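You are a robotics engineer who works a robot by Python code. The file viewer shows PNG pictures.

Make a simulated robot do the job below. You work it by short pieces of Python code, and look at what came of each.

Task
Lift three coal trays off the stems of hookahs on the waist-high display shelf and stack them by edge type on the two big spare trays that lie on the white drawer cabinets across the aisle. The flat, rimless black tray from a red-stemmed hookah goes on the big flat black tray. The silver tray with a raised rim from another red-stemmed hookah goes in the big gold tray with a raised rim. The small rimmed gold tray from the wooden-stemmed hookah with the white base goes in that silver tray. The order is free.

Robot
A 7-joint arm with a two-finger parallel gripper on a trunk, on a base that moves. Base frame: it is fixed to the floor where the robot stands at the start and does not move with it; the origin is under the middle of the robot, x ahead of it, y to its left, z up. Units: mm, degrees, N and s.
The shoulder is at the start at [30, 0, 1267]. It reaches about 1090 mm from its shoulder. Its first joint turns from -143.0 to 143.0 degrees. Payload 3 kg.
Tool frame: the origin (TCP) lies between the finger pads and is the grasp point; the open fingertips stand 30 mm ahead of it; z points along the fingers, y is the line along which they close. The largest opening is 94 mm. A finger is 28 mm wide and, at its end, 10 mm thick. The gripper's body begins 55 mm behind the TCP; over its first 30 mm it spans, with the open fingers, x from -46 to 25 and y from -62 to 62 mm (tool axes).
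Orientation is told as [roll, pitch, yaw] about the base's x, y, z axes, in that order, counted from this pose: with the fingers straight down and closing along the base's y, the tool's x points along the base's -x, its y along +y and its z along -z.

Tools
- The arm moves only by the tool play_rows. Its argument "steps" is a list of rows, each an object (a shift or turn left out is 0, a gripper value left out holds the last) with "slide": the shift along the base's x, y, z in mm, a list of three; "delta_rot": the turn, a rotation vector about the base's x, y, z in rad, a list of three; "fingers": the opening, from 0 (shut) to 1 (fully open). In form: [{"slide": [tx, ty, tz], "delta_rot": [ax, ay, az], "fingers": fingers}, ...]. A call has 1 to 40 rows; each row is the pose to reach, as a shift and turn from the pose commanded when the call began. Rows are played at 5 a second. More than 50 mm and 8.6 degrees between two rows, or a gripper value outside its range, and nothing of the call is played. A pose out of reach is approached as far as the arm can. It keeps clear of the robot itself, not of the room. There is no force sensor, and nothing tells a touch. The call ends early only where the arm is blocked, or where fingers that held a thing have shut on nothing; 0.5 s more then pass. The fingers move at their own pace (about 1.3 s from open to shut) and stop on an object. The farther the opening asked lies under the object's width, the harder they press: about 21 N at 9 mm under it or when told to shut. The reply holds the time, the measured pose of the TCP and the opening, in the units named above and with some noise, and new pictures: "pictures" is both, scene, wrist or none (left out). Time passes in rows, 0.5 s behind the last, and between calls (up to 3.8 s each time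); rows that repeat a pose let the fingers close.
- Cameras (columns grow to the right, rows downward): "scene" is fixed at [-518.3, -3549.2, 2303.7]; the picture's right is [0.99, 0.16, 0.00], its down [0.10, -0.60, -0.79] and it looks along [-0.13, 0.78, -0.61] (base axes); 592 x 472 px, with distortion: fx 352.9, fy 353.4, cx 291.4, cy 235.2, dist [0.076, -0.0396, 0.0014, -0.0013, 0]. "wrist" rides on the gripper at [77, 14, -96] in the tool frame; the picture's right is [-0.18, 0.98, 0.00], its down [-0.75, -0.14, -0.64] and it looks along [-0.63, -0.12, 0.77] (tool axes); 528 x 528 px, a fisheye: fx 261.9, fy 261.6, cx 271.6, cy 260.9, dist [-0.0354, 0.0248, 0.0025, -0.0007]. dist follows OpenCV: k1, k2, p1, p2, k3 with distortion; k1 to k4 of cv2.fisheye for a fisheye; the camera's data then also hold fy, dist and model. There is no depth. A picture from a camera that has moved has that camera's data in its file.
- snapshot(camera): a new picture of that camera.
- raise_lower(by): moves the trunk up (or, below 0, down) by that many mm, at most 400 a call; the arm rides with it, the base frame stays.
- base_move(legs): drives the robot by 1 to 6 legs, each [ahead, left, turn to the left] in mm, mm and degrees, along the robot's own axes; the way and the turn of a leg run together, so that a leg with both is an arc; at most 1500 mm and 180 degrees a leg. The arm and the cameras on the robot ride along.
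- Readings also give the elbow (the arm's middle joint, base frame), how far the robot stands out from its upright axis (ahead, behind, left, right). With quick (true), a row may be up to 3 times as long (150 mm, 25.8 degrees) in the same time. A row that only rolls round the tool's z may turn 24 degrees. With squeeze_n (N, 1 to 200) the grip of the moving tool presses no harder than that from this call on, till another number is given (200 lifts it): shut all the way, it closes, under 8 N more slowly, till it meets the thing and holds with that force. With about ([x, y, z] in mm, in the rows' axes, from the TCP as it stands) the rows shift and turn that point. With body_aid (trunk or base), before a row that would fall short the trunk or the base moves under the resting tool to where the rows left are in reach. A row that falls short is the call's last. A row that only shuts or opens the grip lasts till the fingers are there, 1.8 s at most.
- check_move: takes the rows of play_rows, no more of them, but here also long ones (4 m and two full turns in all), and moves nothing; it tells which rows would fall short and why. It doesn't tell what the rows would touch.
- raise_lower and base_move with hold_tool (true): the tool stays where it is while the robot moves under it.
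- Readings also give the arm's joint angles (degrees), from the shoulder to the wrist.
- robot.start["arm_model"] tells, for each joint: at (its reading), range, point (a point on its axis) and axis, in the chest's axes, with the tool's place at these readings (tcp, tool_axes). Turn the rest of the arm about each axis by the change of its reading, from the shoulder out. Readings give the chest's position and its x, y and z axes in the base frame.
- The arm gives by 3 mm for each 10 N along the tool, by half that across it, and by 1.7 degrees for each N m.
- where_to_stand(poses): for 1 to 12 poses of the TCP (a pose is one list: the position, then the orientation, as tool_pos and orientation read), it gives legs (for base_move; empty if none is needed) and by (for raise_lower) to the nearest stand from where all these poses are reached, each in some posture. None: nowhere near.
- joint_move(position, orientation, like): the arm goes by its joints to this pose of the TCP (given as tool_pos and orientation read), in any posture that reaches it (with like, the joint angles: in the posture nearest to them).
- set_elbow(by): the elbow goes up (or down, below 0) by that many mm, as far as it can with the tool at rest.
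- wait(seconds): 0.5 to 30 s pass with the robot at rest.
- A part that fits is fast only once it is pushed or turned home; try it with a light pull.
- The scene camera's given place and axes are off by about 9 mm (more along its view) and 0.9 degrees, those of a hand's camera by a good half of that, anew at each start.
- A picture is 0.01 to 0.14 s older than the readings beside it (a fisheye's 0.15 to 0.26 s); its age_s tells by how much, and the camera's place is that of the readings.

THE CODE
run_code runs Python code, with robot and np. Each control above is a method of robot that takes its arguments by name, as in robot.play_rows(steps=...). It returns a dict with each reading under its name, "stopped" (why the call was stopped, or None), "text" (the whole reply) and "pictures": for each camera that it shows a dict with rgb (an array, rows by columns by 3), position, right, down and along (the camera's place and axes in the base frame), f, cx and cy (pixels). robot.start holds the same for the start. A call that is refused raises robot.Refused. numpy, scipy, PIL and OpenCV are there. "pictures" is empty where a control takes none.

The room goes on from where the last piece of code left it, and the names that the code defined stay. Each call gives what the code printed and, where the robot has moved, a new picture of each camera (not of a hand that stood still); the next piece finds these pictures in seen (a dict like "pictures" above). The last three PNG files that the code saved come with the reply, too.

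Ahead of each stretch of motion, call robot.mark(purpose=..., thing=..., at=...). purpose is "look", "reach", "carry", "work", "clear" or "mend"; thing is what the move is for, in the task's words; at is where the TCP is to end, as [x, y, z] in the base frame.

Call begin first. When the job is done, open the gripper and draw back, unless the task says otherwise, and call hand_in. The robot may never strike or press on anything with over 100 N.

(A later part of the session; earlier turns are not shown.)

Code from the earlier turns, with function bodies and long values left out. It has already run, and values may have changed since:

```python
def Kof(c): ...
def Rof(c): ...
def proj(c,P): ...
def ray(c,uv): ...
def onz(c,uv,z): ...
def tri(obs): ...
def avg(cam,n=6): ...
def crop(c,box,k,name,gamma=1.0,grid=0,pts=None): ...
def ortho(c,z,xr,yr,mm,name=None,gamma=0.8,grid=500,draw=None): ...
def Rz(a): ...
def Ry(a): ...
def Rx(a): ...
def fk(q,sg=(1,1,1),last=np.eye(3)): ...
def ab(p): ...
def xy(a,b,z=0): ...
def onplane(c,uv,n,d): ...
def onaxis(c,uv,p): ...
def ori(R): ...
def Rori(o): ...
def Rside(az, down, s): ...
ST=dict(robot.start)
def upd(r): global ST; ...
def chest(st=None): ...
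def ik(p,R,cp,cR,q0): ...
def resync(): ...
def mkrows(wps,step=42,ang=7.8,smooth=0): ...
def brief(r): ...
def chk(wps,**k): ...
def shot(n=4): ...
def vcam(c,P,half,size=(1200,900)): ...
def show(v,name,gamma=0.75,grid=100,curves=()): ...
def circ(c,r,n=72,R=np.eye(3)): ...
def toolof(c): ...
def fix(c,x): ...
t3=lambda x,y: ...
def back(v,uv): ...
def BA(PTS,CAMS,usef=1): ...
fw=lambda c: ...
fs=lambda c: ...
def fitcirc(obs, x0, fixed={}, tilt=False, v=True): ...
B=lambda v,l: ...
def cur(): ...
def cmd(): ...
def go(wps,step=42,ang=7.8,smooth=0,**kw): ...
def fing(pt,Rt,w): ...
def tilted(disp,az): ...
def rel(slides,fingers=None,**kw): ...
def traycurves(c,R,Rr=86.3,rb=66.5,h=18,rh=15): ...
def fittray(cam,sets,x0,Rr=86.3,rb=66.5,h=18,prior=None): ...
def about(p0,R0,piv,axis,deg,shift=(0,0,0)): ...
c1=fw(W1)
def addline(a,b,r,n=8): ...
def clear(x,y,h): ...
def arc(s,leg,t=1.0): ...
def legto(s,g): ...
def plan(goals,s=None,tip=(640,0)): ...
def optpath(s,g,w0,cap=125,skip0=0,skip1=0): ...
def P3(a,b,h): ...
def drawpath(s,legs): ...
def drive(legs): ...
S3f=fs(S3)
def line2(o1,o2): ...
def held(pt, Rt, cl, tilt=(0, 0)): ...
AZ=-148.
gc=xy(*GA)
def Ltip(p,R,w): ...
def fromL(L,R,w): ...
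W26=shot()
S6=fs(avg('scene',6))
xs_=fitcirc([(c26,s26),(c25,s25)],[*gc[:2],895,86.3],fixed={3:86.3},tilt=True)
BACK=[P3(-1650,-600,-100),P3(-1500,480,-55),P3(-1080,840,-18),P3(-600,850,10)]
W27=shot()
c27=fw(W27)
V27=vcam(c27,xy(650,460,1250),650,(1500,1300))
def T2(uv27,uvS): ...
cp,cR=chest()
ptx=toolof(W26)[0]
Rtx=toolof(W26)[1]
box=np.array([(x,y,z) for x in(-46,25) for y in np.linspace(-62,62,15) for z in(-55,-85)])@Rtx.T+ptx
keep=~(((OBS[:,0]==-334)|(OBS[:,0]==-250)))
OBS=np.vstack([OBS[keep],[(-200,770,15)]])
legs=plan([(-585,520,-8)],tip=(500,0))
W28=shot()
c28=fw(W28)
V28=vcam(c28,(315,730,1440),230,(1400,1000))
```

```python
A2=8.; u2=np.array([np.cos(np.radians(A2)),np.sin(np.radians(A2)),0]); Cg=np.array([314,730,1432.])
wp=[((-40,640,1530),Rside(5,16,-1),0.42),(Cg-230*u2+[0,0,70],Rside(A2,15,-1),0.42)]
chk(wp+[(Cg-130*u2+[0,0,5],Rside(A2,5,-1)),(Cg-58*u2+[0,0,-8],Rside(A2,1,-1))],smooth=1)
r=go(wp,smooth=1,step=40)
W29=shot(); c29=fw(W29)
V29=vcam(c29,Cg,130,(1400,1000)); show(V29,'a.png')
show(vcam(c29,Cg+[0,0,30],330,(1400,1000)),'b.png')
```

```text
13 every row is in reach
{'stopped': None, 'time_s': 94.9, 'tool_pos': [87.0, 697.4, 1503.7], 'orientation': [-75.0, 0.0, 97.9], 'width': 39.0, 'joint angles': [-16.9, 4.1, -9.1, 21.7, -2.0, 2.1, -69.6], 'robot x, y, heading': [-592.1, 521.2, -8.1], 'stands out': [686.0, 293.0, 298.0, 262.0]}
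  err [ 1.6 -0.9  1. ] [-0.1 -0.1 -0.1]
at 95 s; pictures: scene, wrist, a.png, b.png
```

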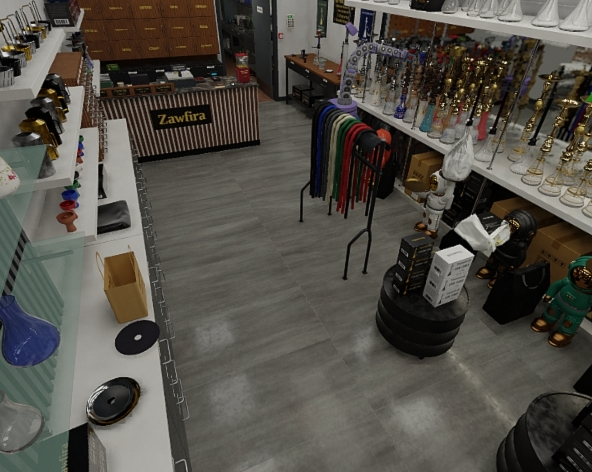

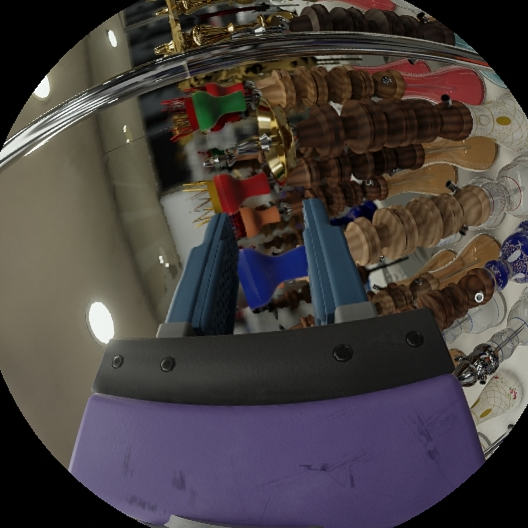

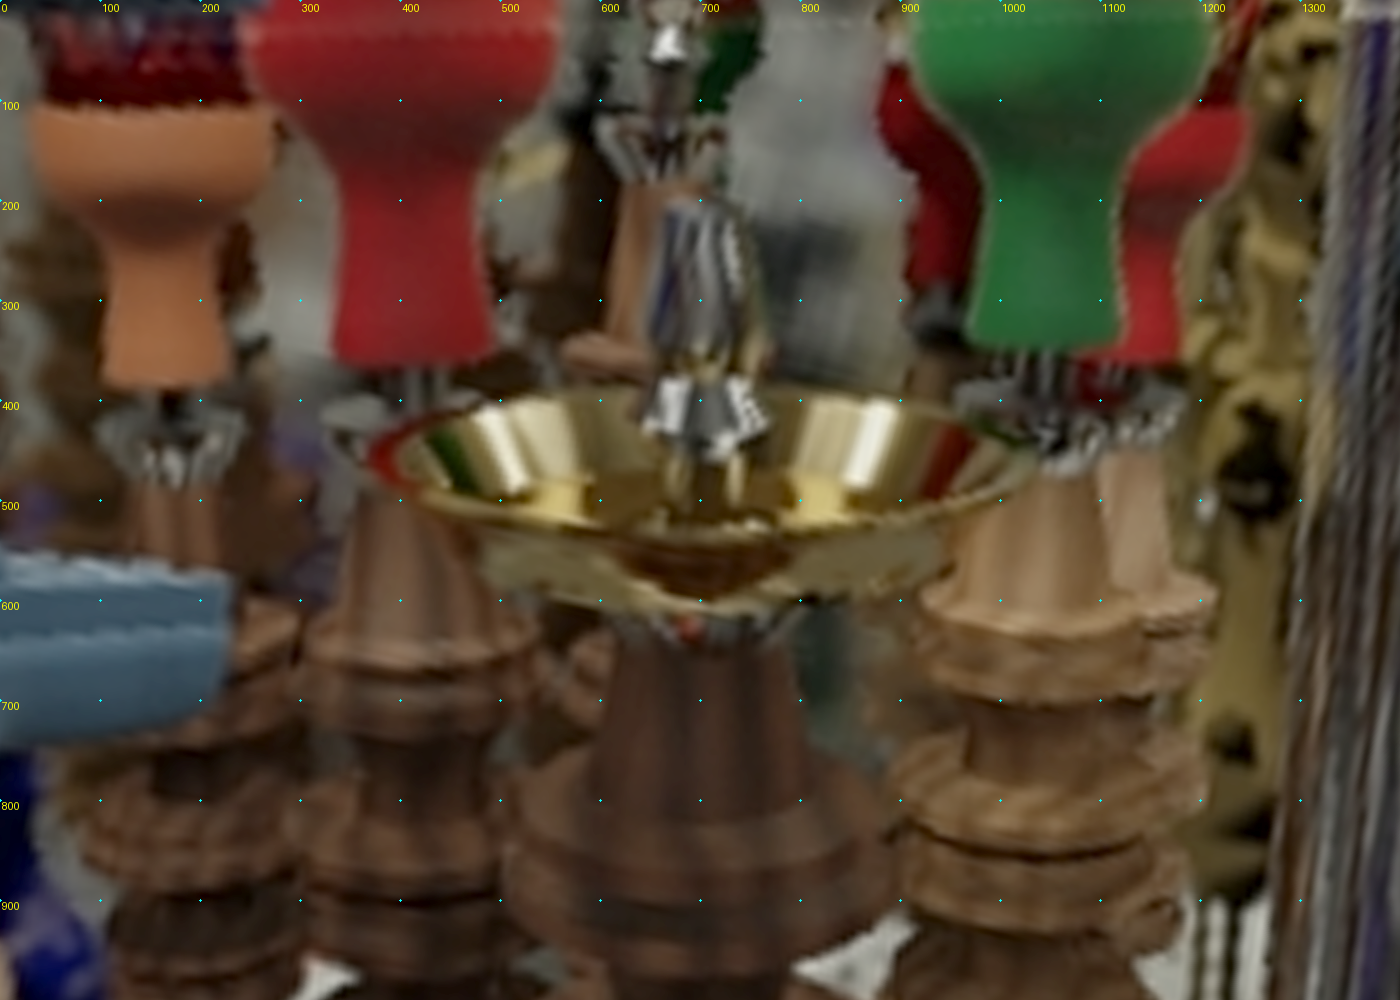

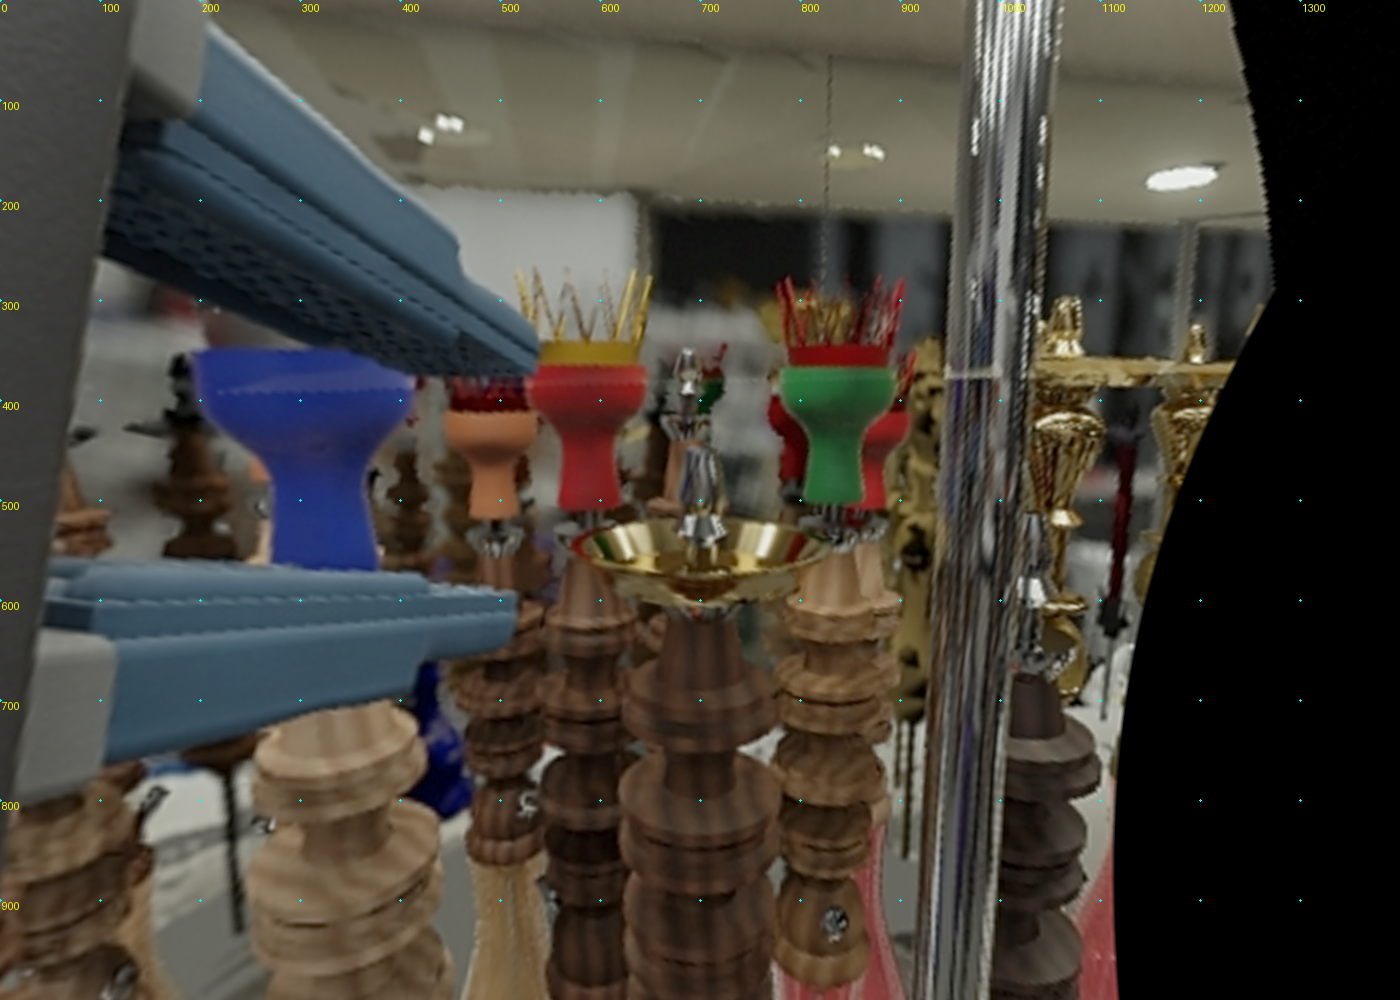

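```python
q29=B(V29,[(368,462),(1038,462),(705,537),(550,528),(860,525),(430,503),(980,500),(500,400),(600,388),(800,387),(900,400),(410,425),(990,425)])
print(tri([(c29,back(V29,(704,205))),(c28,back(V28,(683,368))),(c27,back(V27,(757,375)))]))
r=go([(Cg-114*u2+[0,0,-6],Rside(A2,2,-1),0.38)],step=30,ang=4)
W30=shot(); c30=fw(W30)
V30=vcam(c30,Cg,120,(1500,900)); show(V30,'a.png',curves=[circ([314,729.5,1431],62)])
```

```text
(array([ 289.3,  720.6, 1486.4]), array([2.3, 0.2, 2.3]))
{'stopped': None, 'time_s': 97.1, 'tool_pos': [199.8, 715.5, 1425.8], 'orientation': [-88.1, -0.1, 98.1], 'width': 35.9, 'joint angles': [8.1, 9.4, -27.6, 16.6, 28.3, -4.0, -70.6], 'robot x, y, heading': [-592.2, 521.1, -8.1], 'stands out': [790.0, 293.0, 329.0, 262.0]}
  err [-1.8  0.5  0.3] [ 0.2 -0.   0. ]
at 97 s; pictures: scene, wrist, a.png
```

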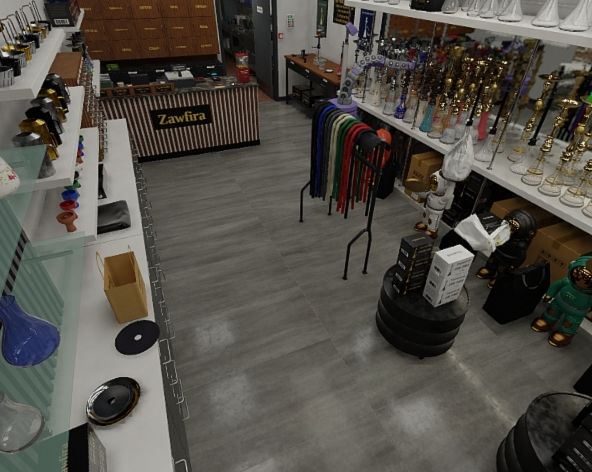

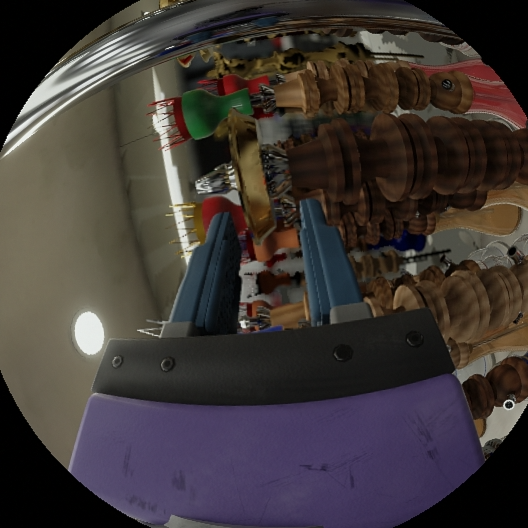

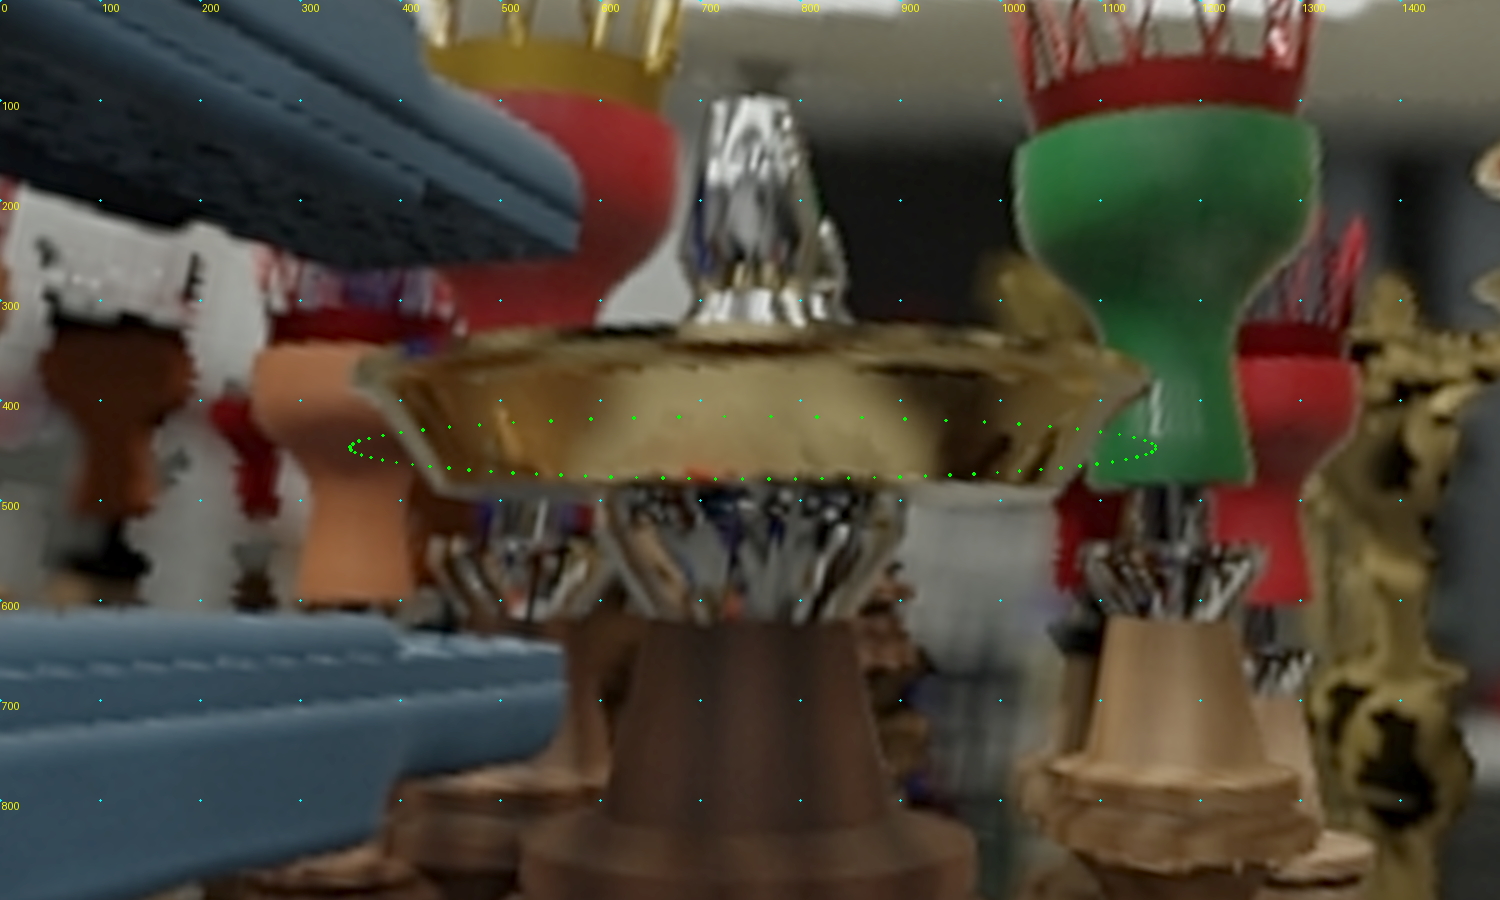

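```python
q30=B(V30,[(354,372),(1151,378),(750,325),(600,326),(900,326),(480,336),(1030,338)])
xq=fitcirc([(c29,q29),(c30,q30)],[314,730,1442,61.4])
print(onaxis(V30,(750,490),xq[:2]),onaxis(V30,(750,97),xq[:2]),onaxis(V30,(440,490),xq[:2])-onaxis(V30,(1055,492),xq[:2]))
# pole bearing from two views
Vp=vcam(c29,Cg+[0,0,30],330,(1400,1000))
def plan_tri(obs):
    A=[];b=[]
    for c,uv in obs:
        r_=ray(c,uv)[0]; n=np.array([-r_[1],r_[0]]);n/=np.linalg.norm(n);A.append(n);b.append(n@c['position'][:2])
    return np.linalg.lstsq(np.array(A),np.array(b),rcond=None)[0]
pole=plan_tri([(Vp,(982,500)),(V28,(935,450))]); blue=plan_tri([(Vp,(312,450)),(V28,(190,400)),(V27,(557,380))]); print(pole,blue)
Rg=Rside(A2,1,-1); G=np.array([xq[0],xq[1],xq[2]-8.3])-61*u2
for nm,p in(('pole',pole),('blue',blue)): print(nm,Rg.T@(np.r_[p,G[2]]-G))
chk([(G,Rg),(G+[0,0,85],Rg)])
```

```text
circle [ 313.5  729.3 1442.    61.4    0.     0. ] rms px 0.38
[ 313.3  729.6 1425.6] [ 313.3  729.6 1489.5] [-44.5  82.2   0.3]
[224.7 605.8] [213.8 857.8]
pole [110.    0.8 -44.1]
blue [-141.2    0.3  -19.8]
5 would fall short: row 5 (row 5: joint 7 at its end (1 is at the shoulder); short by 13.0 mm and 0.0 degrees; another posture of the arm reaches the last pose; with body_aid the robot looks for a place from which the rows are in reach)
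at 97 s; pictures: scene, wrist
```

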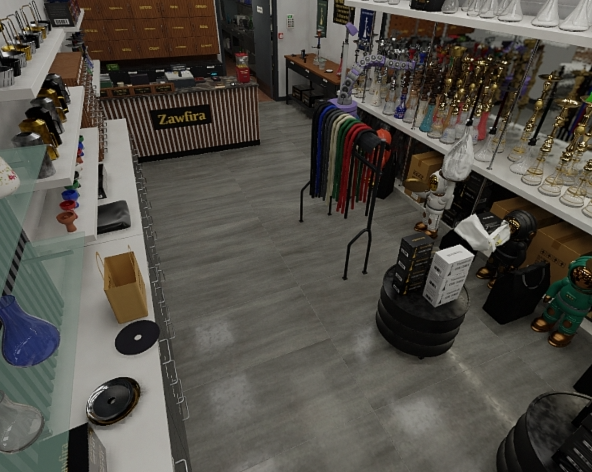

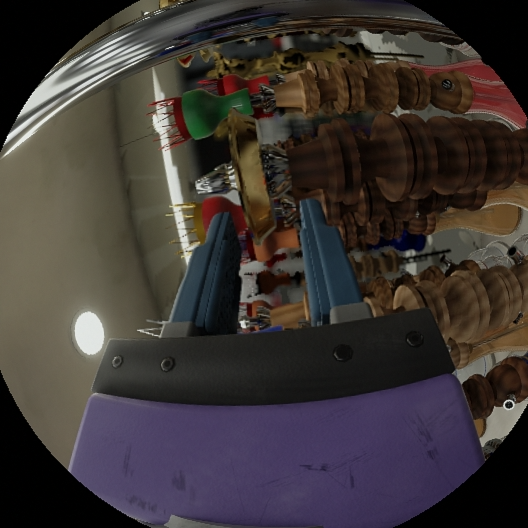

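```python
Rg=Rside(A2,1,-1); G=np.array([xq[0],xq[1],1434.7])-62*u2
robot.mark(purpose='reach',thing='small rimmed gold tray',at=[float(x) for x in G])
wp=[(G-33*u2,Rg,None,12),(G,Rg,None,9)]; chk(wp)
r=go(wp)
W31=shot(); c31=fw(W31)
cg_=[circ(xq[:3],61.4,90),circ([*xq[:2],1425.6],46,72),circ([*xq[:2],1488.5],7.5,20)]
V31=vcam(c31,Cg-20*u2,120,(1500,900)); show(V31,'a.png',curves=cg_)
```

```text
6 every row is in reach
{'stopped': None, 'time_s': 98.9, 'tool_pos': [251.9, 719.4, 1433.6], 'orientation': [-88.8, -0.1, 98.1], 'width': 35.9, 'joint angles': [-3.9, 14.2, -15.6, 14.1, 47.0, -4.2, -113.2], 'robot x, y, heading': [-592.2, 521.2, -8.1], 'stands out': [841.0, 293.0, 341.0, 262.0]}
  err [ 0.2  0.1 -0.9] [0.1 0.2 0.1]
at 99 s; pictures: scene, wrist, a.png
```

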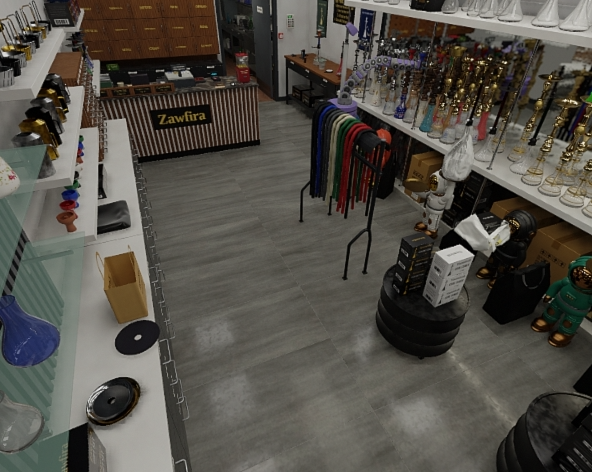

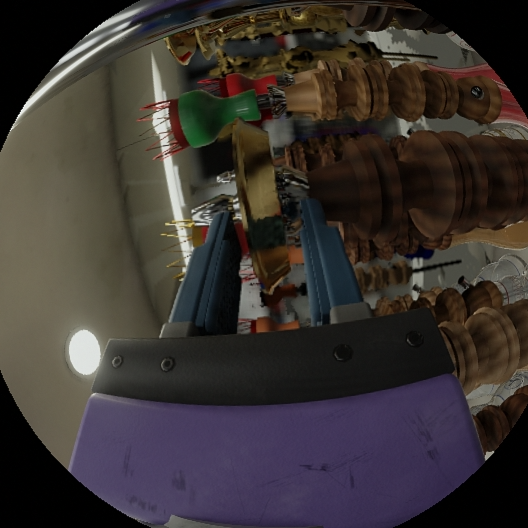

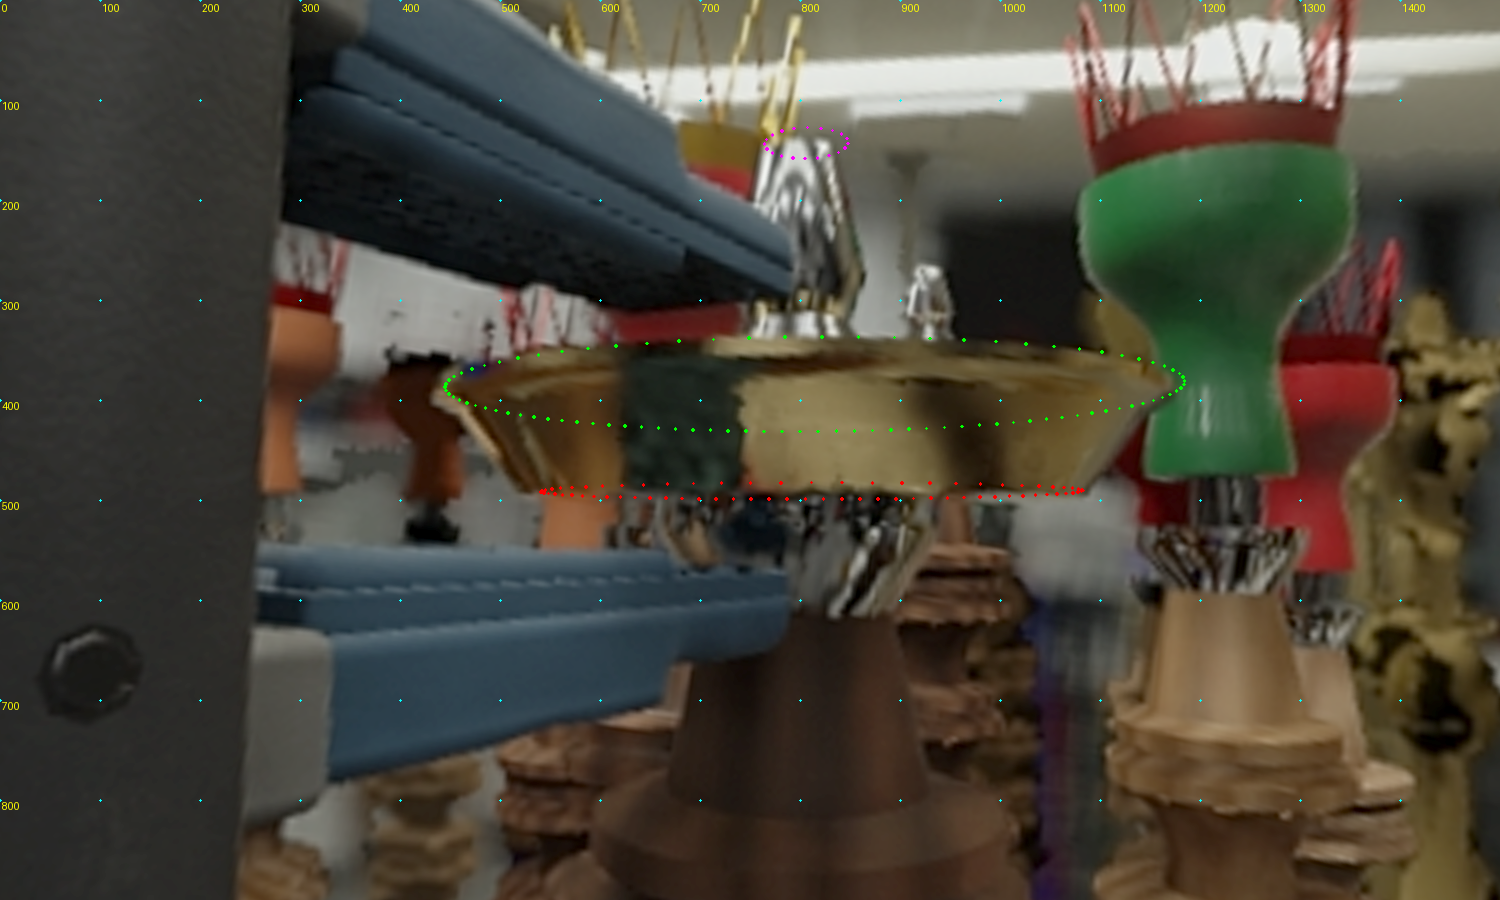

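```python
r=upd(robot.play_rows(steps=[{'fingers':0.07}],squeeze_n=15)); brief(r)
robot.snapshot(camera='wrist')
W32=shot(); c32=fw(W32)
V32=vcam(c32,Cg-20*u2,120,(1500,900)); show(V32,'a.png',curves=cg_)
```

```text
{'stopped': None, 'time_s': 100.3, 'tool_pos': [251.7, 719.9, 1434.1], 'orientation': [-88.8, 0.1, 98.0], 'width': 16.0, 'joint angles': [-4.9, 14.2, -15.0, 14.2, 47.3, -4.2, -114.6], 'robot x, y, heading': [-592.2, 521.2, -8.1], 'stands out': [840.0, 293.0, 342.0, 262.0]}
at 100 s; pictures: scene, wrist, a.png
```

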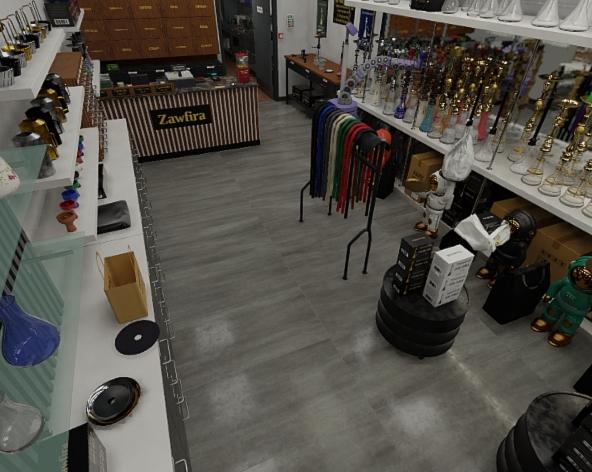

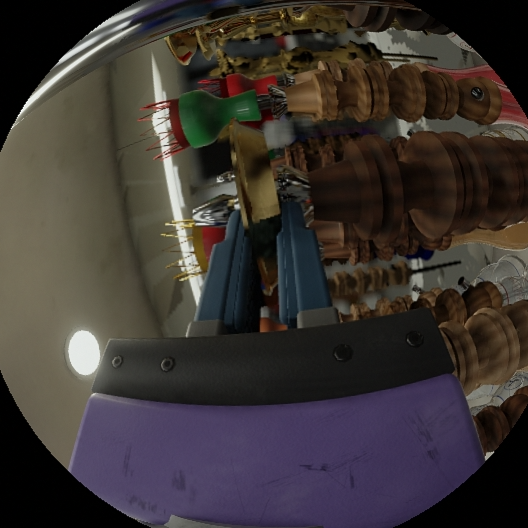

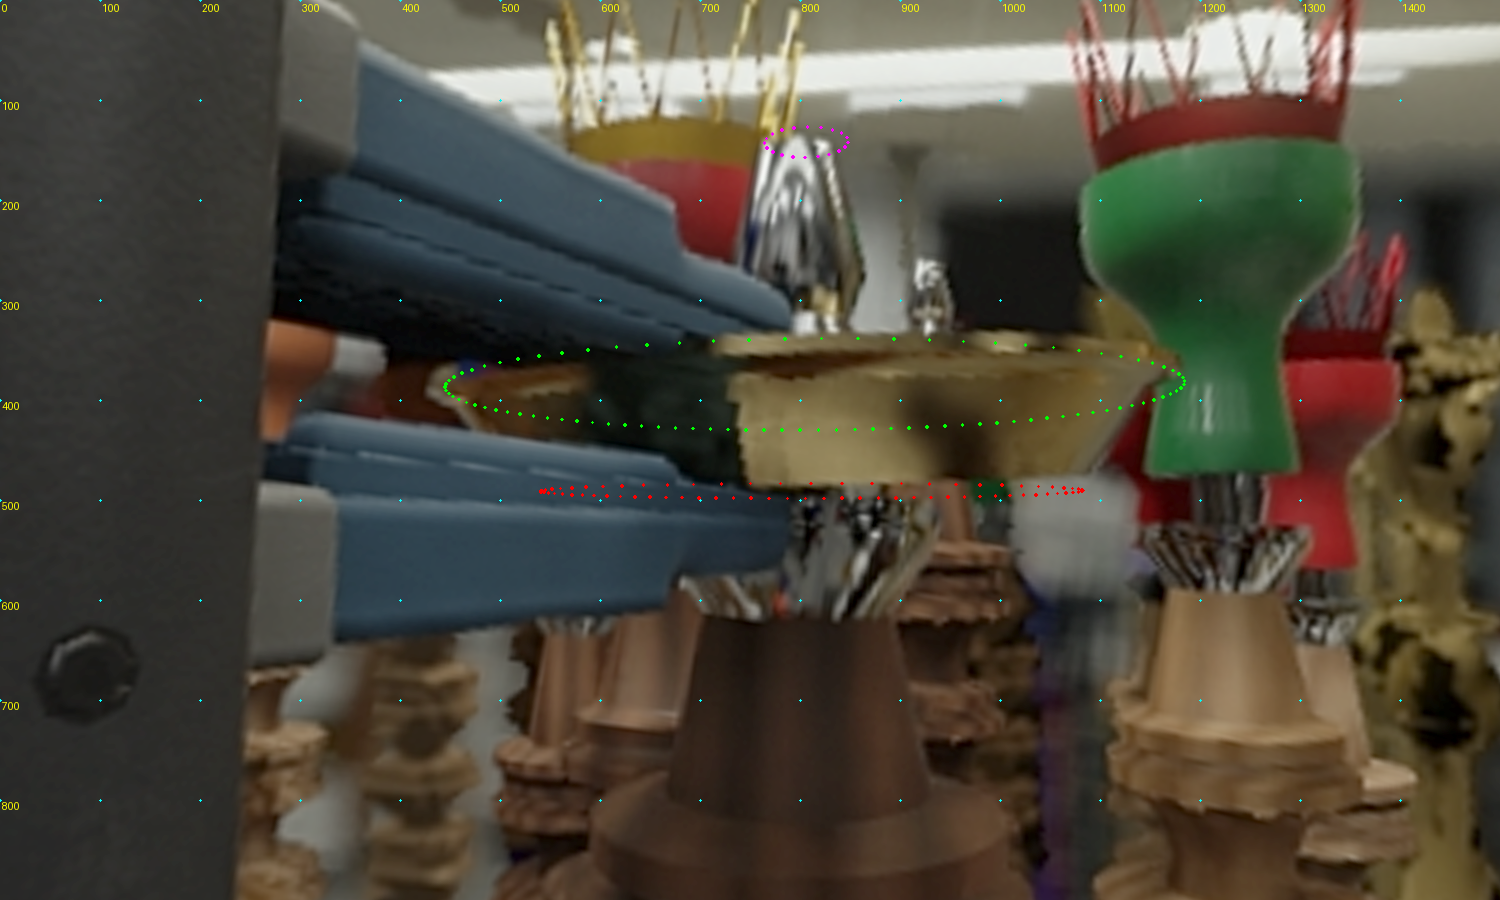

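```python
robot.mark(purpose='carry',thing='small rimmed gold tray',at=[-1292,-2860,935])
r=upd(robot.raise_lower(by=32)); brief(r)
W33=shot(); c33=fw(W33)
V33=vcam(c33,Cg-20*u2+[0,0,20],120,(1500,900)); show(V33,'a.png',curves=[cg_[0]+[0,0,32],cg_[1]+[0,0,32],cg_[2],circ([*xq[:2],1425.6],23,36)])
```

```text
{'stopped': None, 'time_s': 101.4, 'tool_pos': [251.8, 720.4, 1466.1], 'orientation': [-88.8, 0.1, 98.0], 'width': 16.0, 'joint angles': [-2.0, 14.1, -17.0, 13.8, 50.7, -4.0, -115.2], 'robot x, y, heading': [-592.2, 521.2, -8.1], 'stands out': [840.0, 293.0, 342.0, 262.0]}
at 101 s; pictures: scene, wrist, a.png
```

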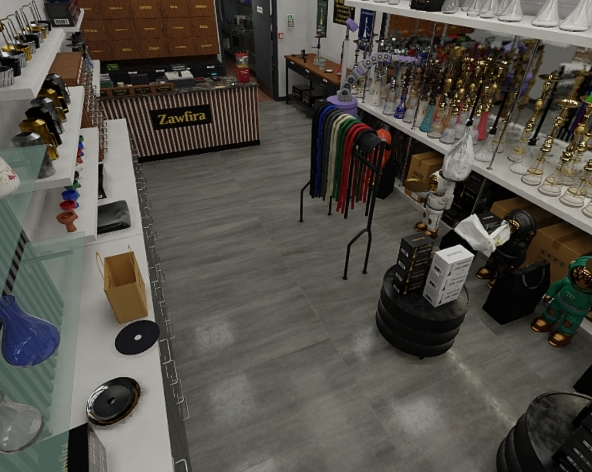

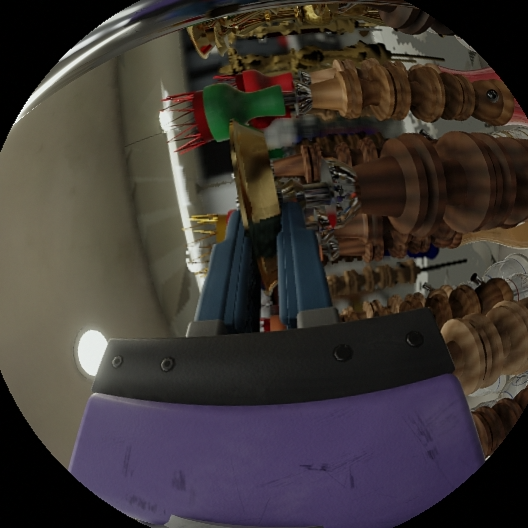

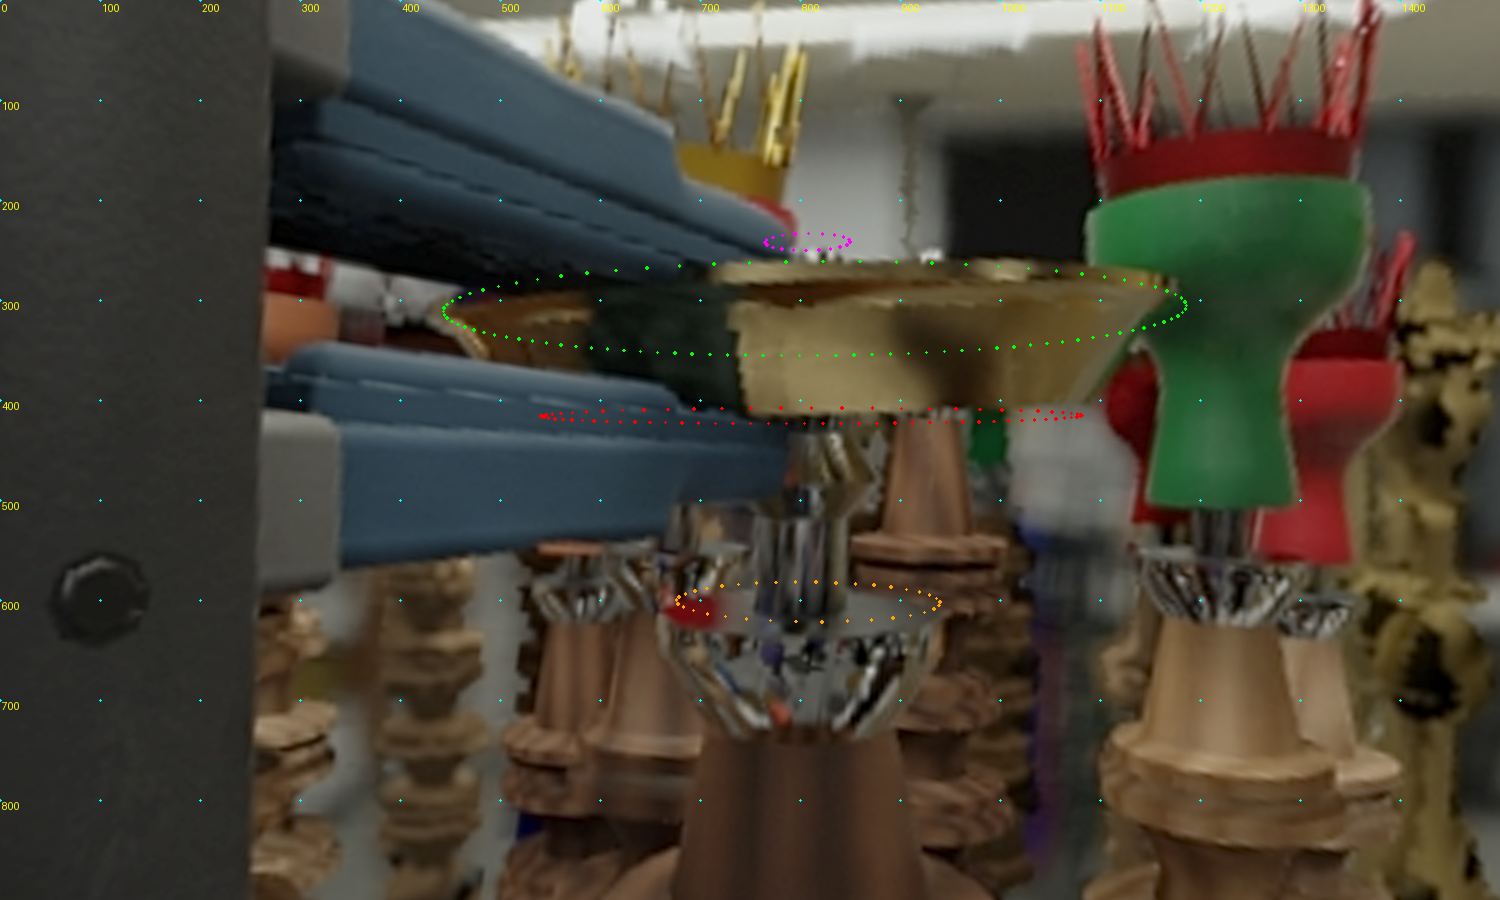

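```python
r=upd(robot.raise_lower(by=54)); brief(r)
W34=shot(); c34=fw(W34)
show(vcam(c34,Cg-20*u2+[0,0,50],140,(1400,900)),'a.png',curves=[cg_[2],circ([*xq[:2],1425.6],23,36)])
p0,R0=cur(); bx,by,bh=ST['robot x, y, heading']; hv=Rz(bh)[:,0]
carry=np.array([bx,by,1540])+530*hv
wp=[(p0-30*u2+[0,0,3],R0,0,15),(p0-200*u2+[0,0,8],Rside(A2,2,-1),0,34),(carry,Rside(bh,4,-1),0,42)]
chk(wp)
```

```text
{'stopped': None, 'time_s': 102.6, 'tool_pos': [252.3, 721.9, 1520.9], 'orientation': [-88.8, 0.1, 98.0], 'width': 16.0, 'joint angles': [-5.7, 14.2, -14.3, 14.3, 46.8, -4.2, -114.9], 'robot x, y, heading': [-592.3, 521.2, -8.1], 'stands out': [841.0, 293.0, 342.0, 262.0]}
16 every row is in reach
at 103 s; pictures: scene, wrist, a.png
```

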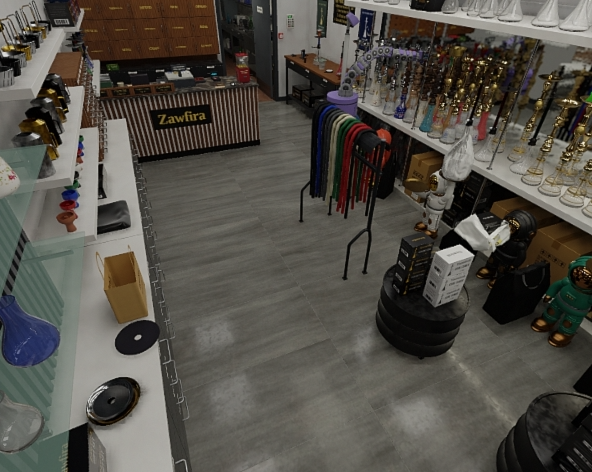

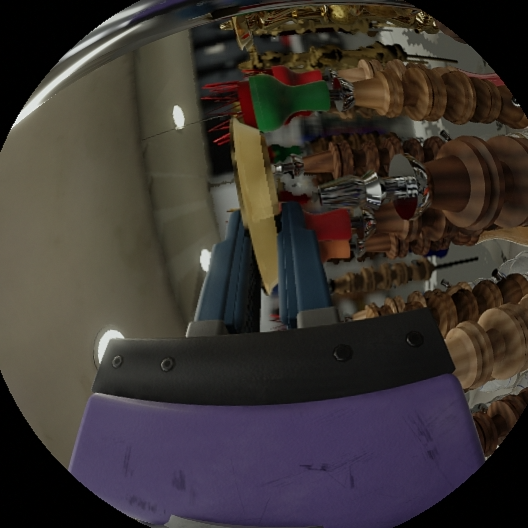

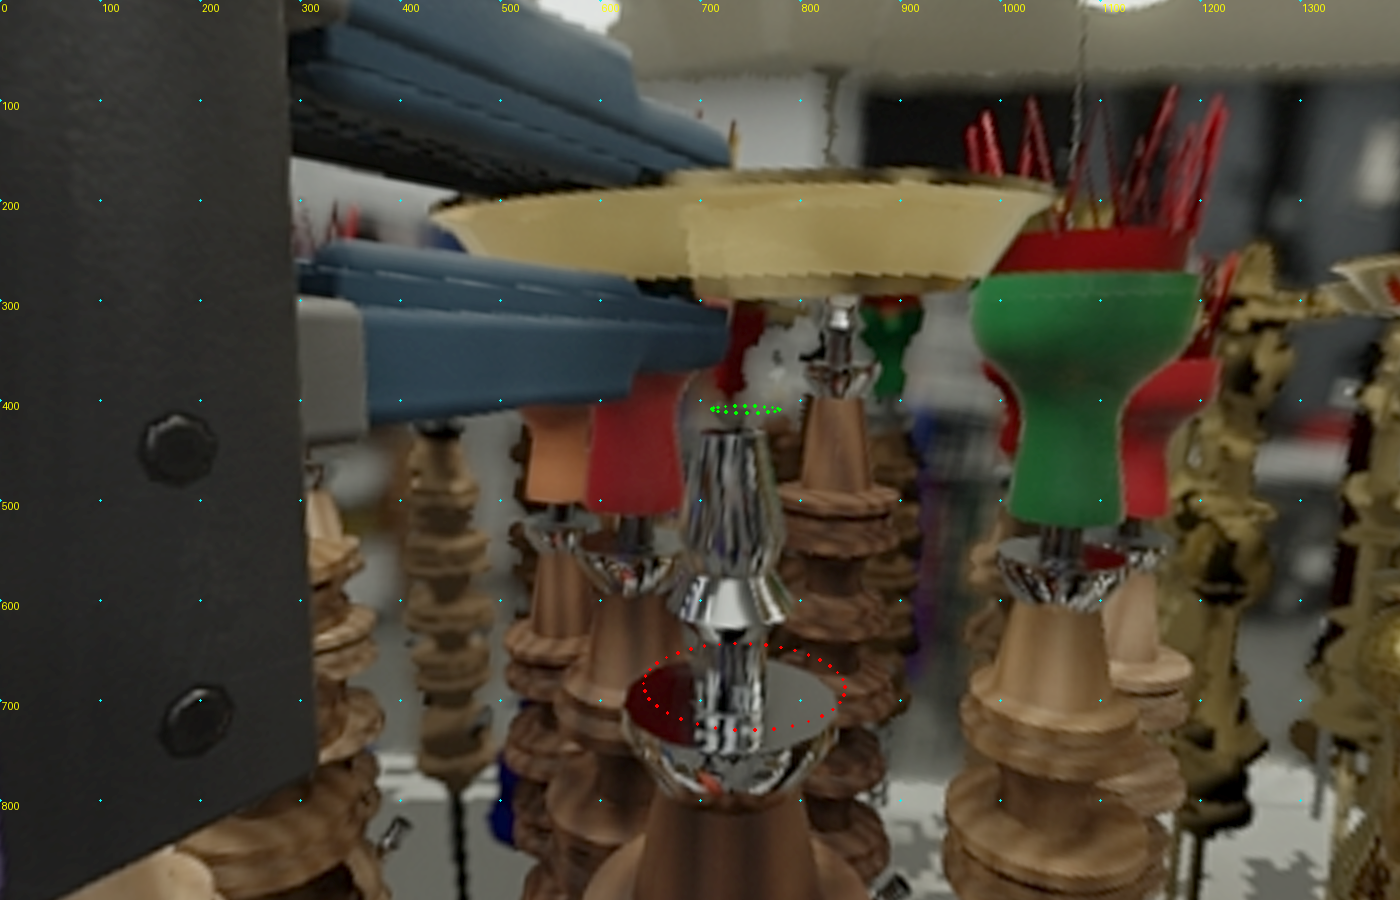

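```python
r=go(wp,squeeze_n=200)
OUT2=[P3(-1100,830,-40),P3(-1520,430,-68),P3(-1660,-600,-108),P3(-1780,-1740,-148)]
legs=plan(OUT2,tip=(660,0))
if not r['stopped'] and r['width']>12:
    r=drive(legs[:3]); 
    r=drive(plan([P3(-1830,-1742,-148)],tip=(660,0)))
    print(ab(np.r_[ST['robot x, y, heading'][:2],0]))
```

```text
{'stopped': None, 'time_s': 107.3, 'tool_pos': [-69.5, 445.7, 1539.5], 'orientation': [-86.2, -0.2, 82.0], 'width': 15.5, 'joint angles': [0.7, -5.3, -1.9, 36.2, -3.2, -11.8, -83.5], 'robot x, y, heading': [-592.2, 521.2, -8.1], 'stands out': [558.0, 293.0, 270.0, 262.0]}
  err [-1.5 -0.4 -0.2] [ 0.3 -0.2  0.1]
[-557.1 -692.6  -31.9] -> (-1373, 121, -40) clear 66 [-724.4 -252.2] at [-968.2  259.5  -24.6] tip a -896..279
[ 373.7 -451.3  -28. ] -> (-1517, -441, -68) clear 116 [-917.1 -272. ] at [-1408.   -159.    -53.5] tip a -1635..-896
[981.1 401.8 -40. ] -> (-1090, -1388, -108) clear 218 [-917.1 -272. ] at [-1295.6  -730.8   -81.8] tip a -2165..-1635
[ 513.1 1052.4  -40. ] -> (-587, -2419, -148) clear 278 [  150. -1570.] at [ -738.9 -1877.3  -128.7] tip a -2440..-2165
{'stopped': None, 'time_s': 120.0, 'tool_pos': [-1234.8, -1891.8, 1541.1], 'orientation': [-86.2, -0.1, -17.4], 'width': 15.4, 'joint angles': [0.9, -5.3, -1.8, 36.1, -3.5, -11.7, -83.6], 'robot x, y, heading': [-1072.2, -1390.7, -107.2], 'stands out': [558.0, 297.0, 271.0, 263.0]}
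[ 578.6 1017.   -40.8] -> (-629, -2447, -148) clear 293 [  150. -1570.] at [ -763.5 -1860.4  -126.9] tip a -2490..-2146
{'stopped': None, 'time_s': 126.1, 'tool_pos': [-1085.0, -2716.6, 1541.1], 'orientation': [-86.2, -0.1, -58.1], 'width': 15.4, 'joint angles': [1.2, -5.3, -1.7, 36.1, -3.8, -11.7, -83.7], 'robot x, y, heading': [-635.0, -2442.7, -148.0], 'stands out': [559.0, 292.0, 269.0, 271.0]}
[-1832.9 -1735.      0. ]
at 126 s; pictures: scene, wrist
```

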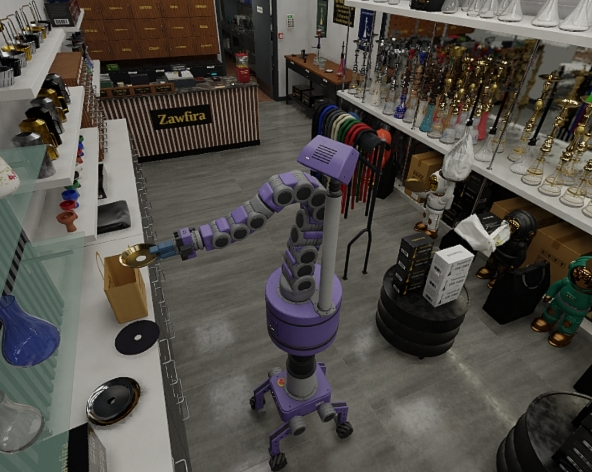

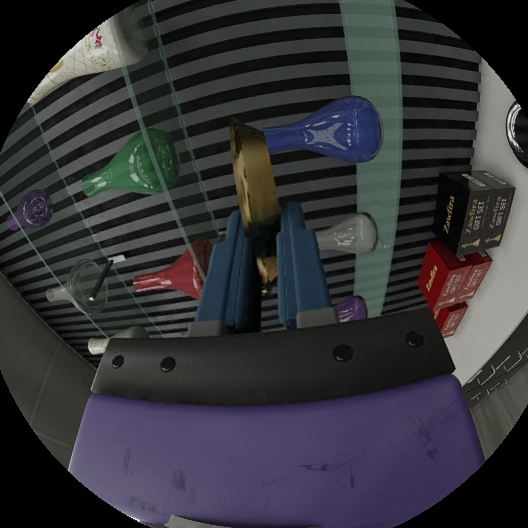

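```python
W35=shot(); S7=fs(avg('scene',5))
pt,Rt=toolof(W35); cH,RH=held(pt,Rt,np.array([0,-10.,61.]))
show(vcam(S7,cH,150,(1200,700)),'b.png',curves=[circ(cH,61.4,90,RH),circ(cH-14.7*RH[:,2],15,24,RH),fing(pt,Rt,15.5)])
wp=[(xy(-2440,-1741,1410),Rside(AZ,8,-1)),(xy(-2475,-1741,1290),Rside(AZ,10,-1)),(xy(-2480,-1741,1170),Rside(AZ,10,-1)),(xy(-2520,-1741,1050),Rside(AZ,10,-1)),(xy(-2585,-1741,975),Rside(AZ,10,-1))]
chk(wp,smooth=1)
r=go(wp,smooth=1,step=38)
W36=shot(); c36=fw(W36); sc=xs_[:3]
V36=vcam(c36,sc+[0,0,20],150,(1400,1000)); show(V36,'a.png',curves=[circ(sc,86.3,120),circ(gc-[0,0,1.5],100,120)])
S8=fs(avg('scene',5)); pt,Rt=toolof(W36); cH,RH=held(pt,Rt,np.array([0,-10.,61.]))
show(vcam(S8,(sc+cH)/2,170,(1200,1000)),'c.png',curves=[circ(cH,61.4,90,RH),circ(cH-14.7*RH[:,2],15,24,RH),fing(pt,Rt,15.5),circ(sc,86.3),circ(sc-[0,0,15],15,24)])
```

```text
15 every row is in reach
{'stopped': None, 'time_s': 130.0, 'tool_pos': [-1268.5, -2843.2, 976.4], 'orientation': [-79.7, -0.2, -58.0], 'width': 15.2, 'joint angles': [5.7, 28.2, -6.4, 23.4, 7.1, -26.1, -88.9], 'robot x, y, heading': [-634.9, -2442.8, -148.0], 'stands out': [784.0, 291.0, 269.0, 271.0]}
  err [0.8 2.5 1.1] [-0.  -0.3 -0.2]
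at 130 s; pictures: scene, wrist, b.png, a.png, c.png
```

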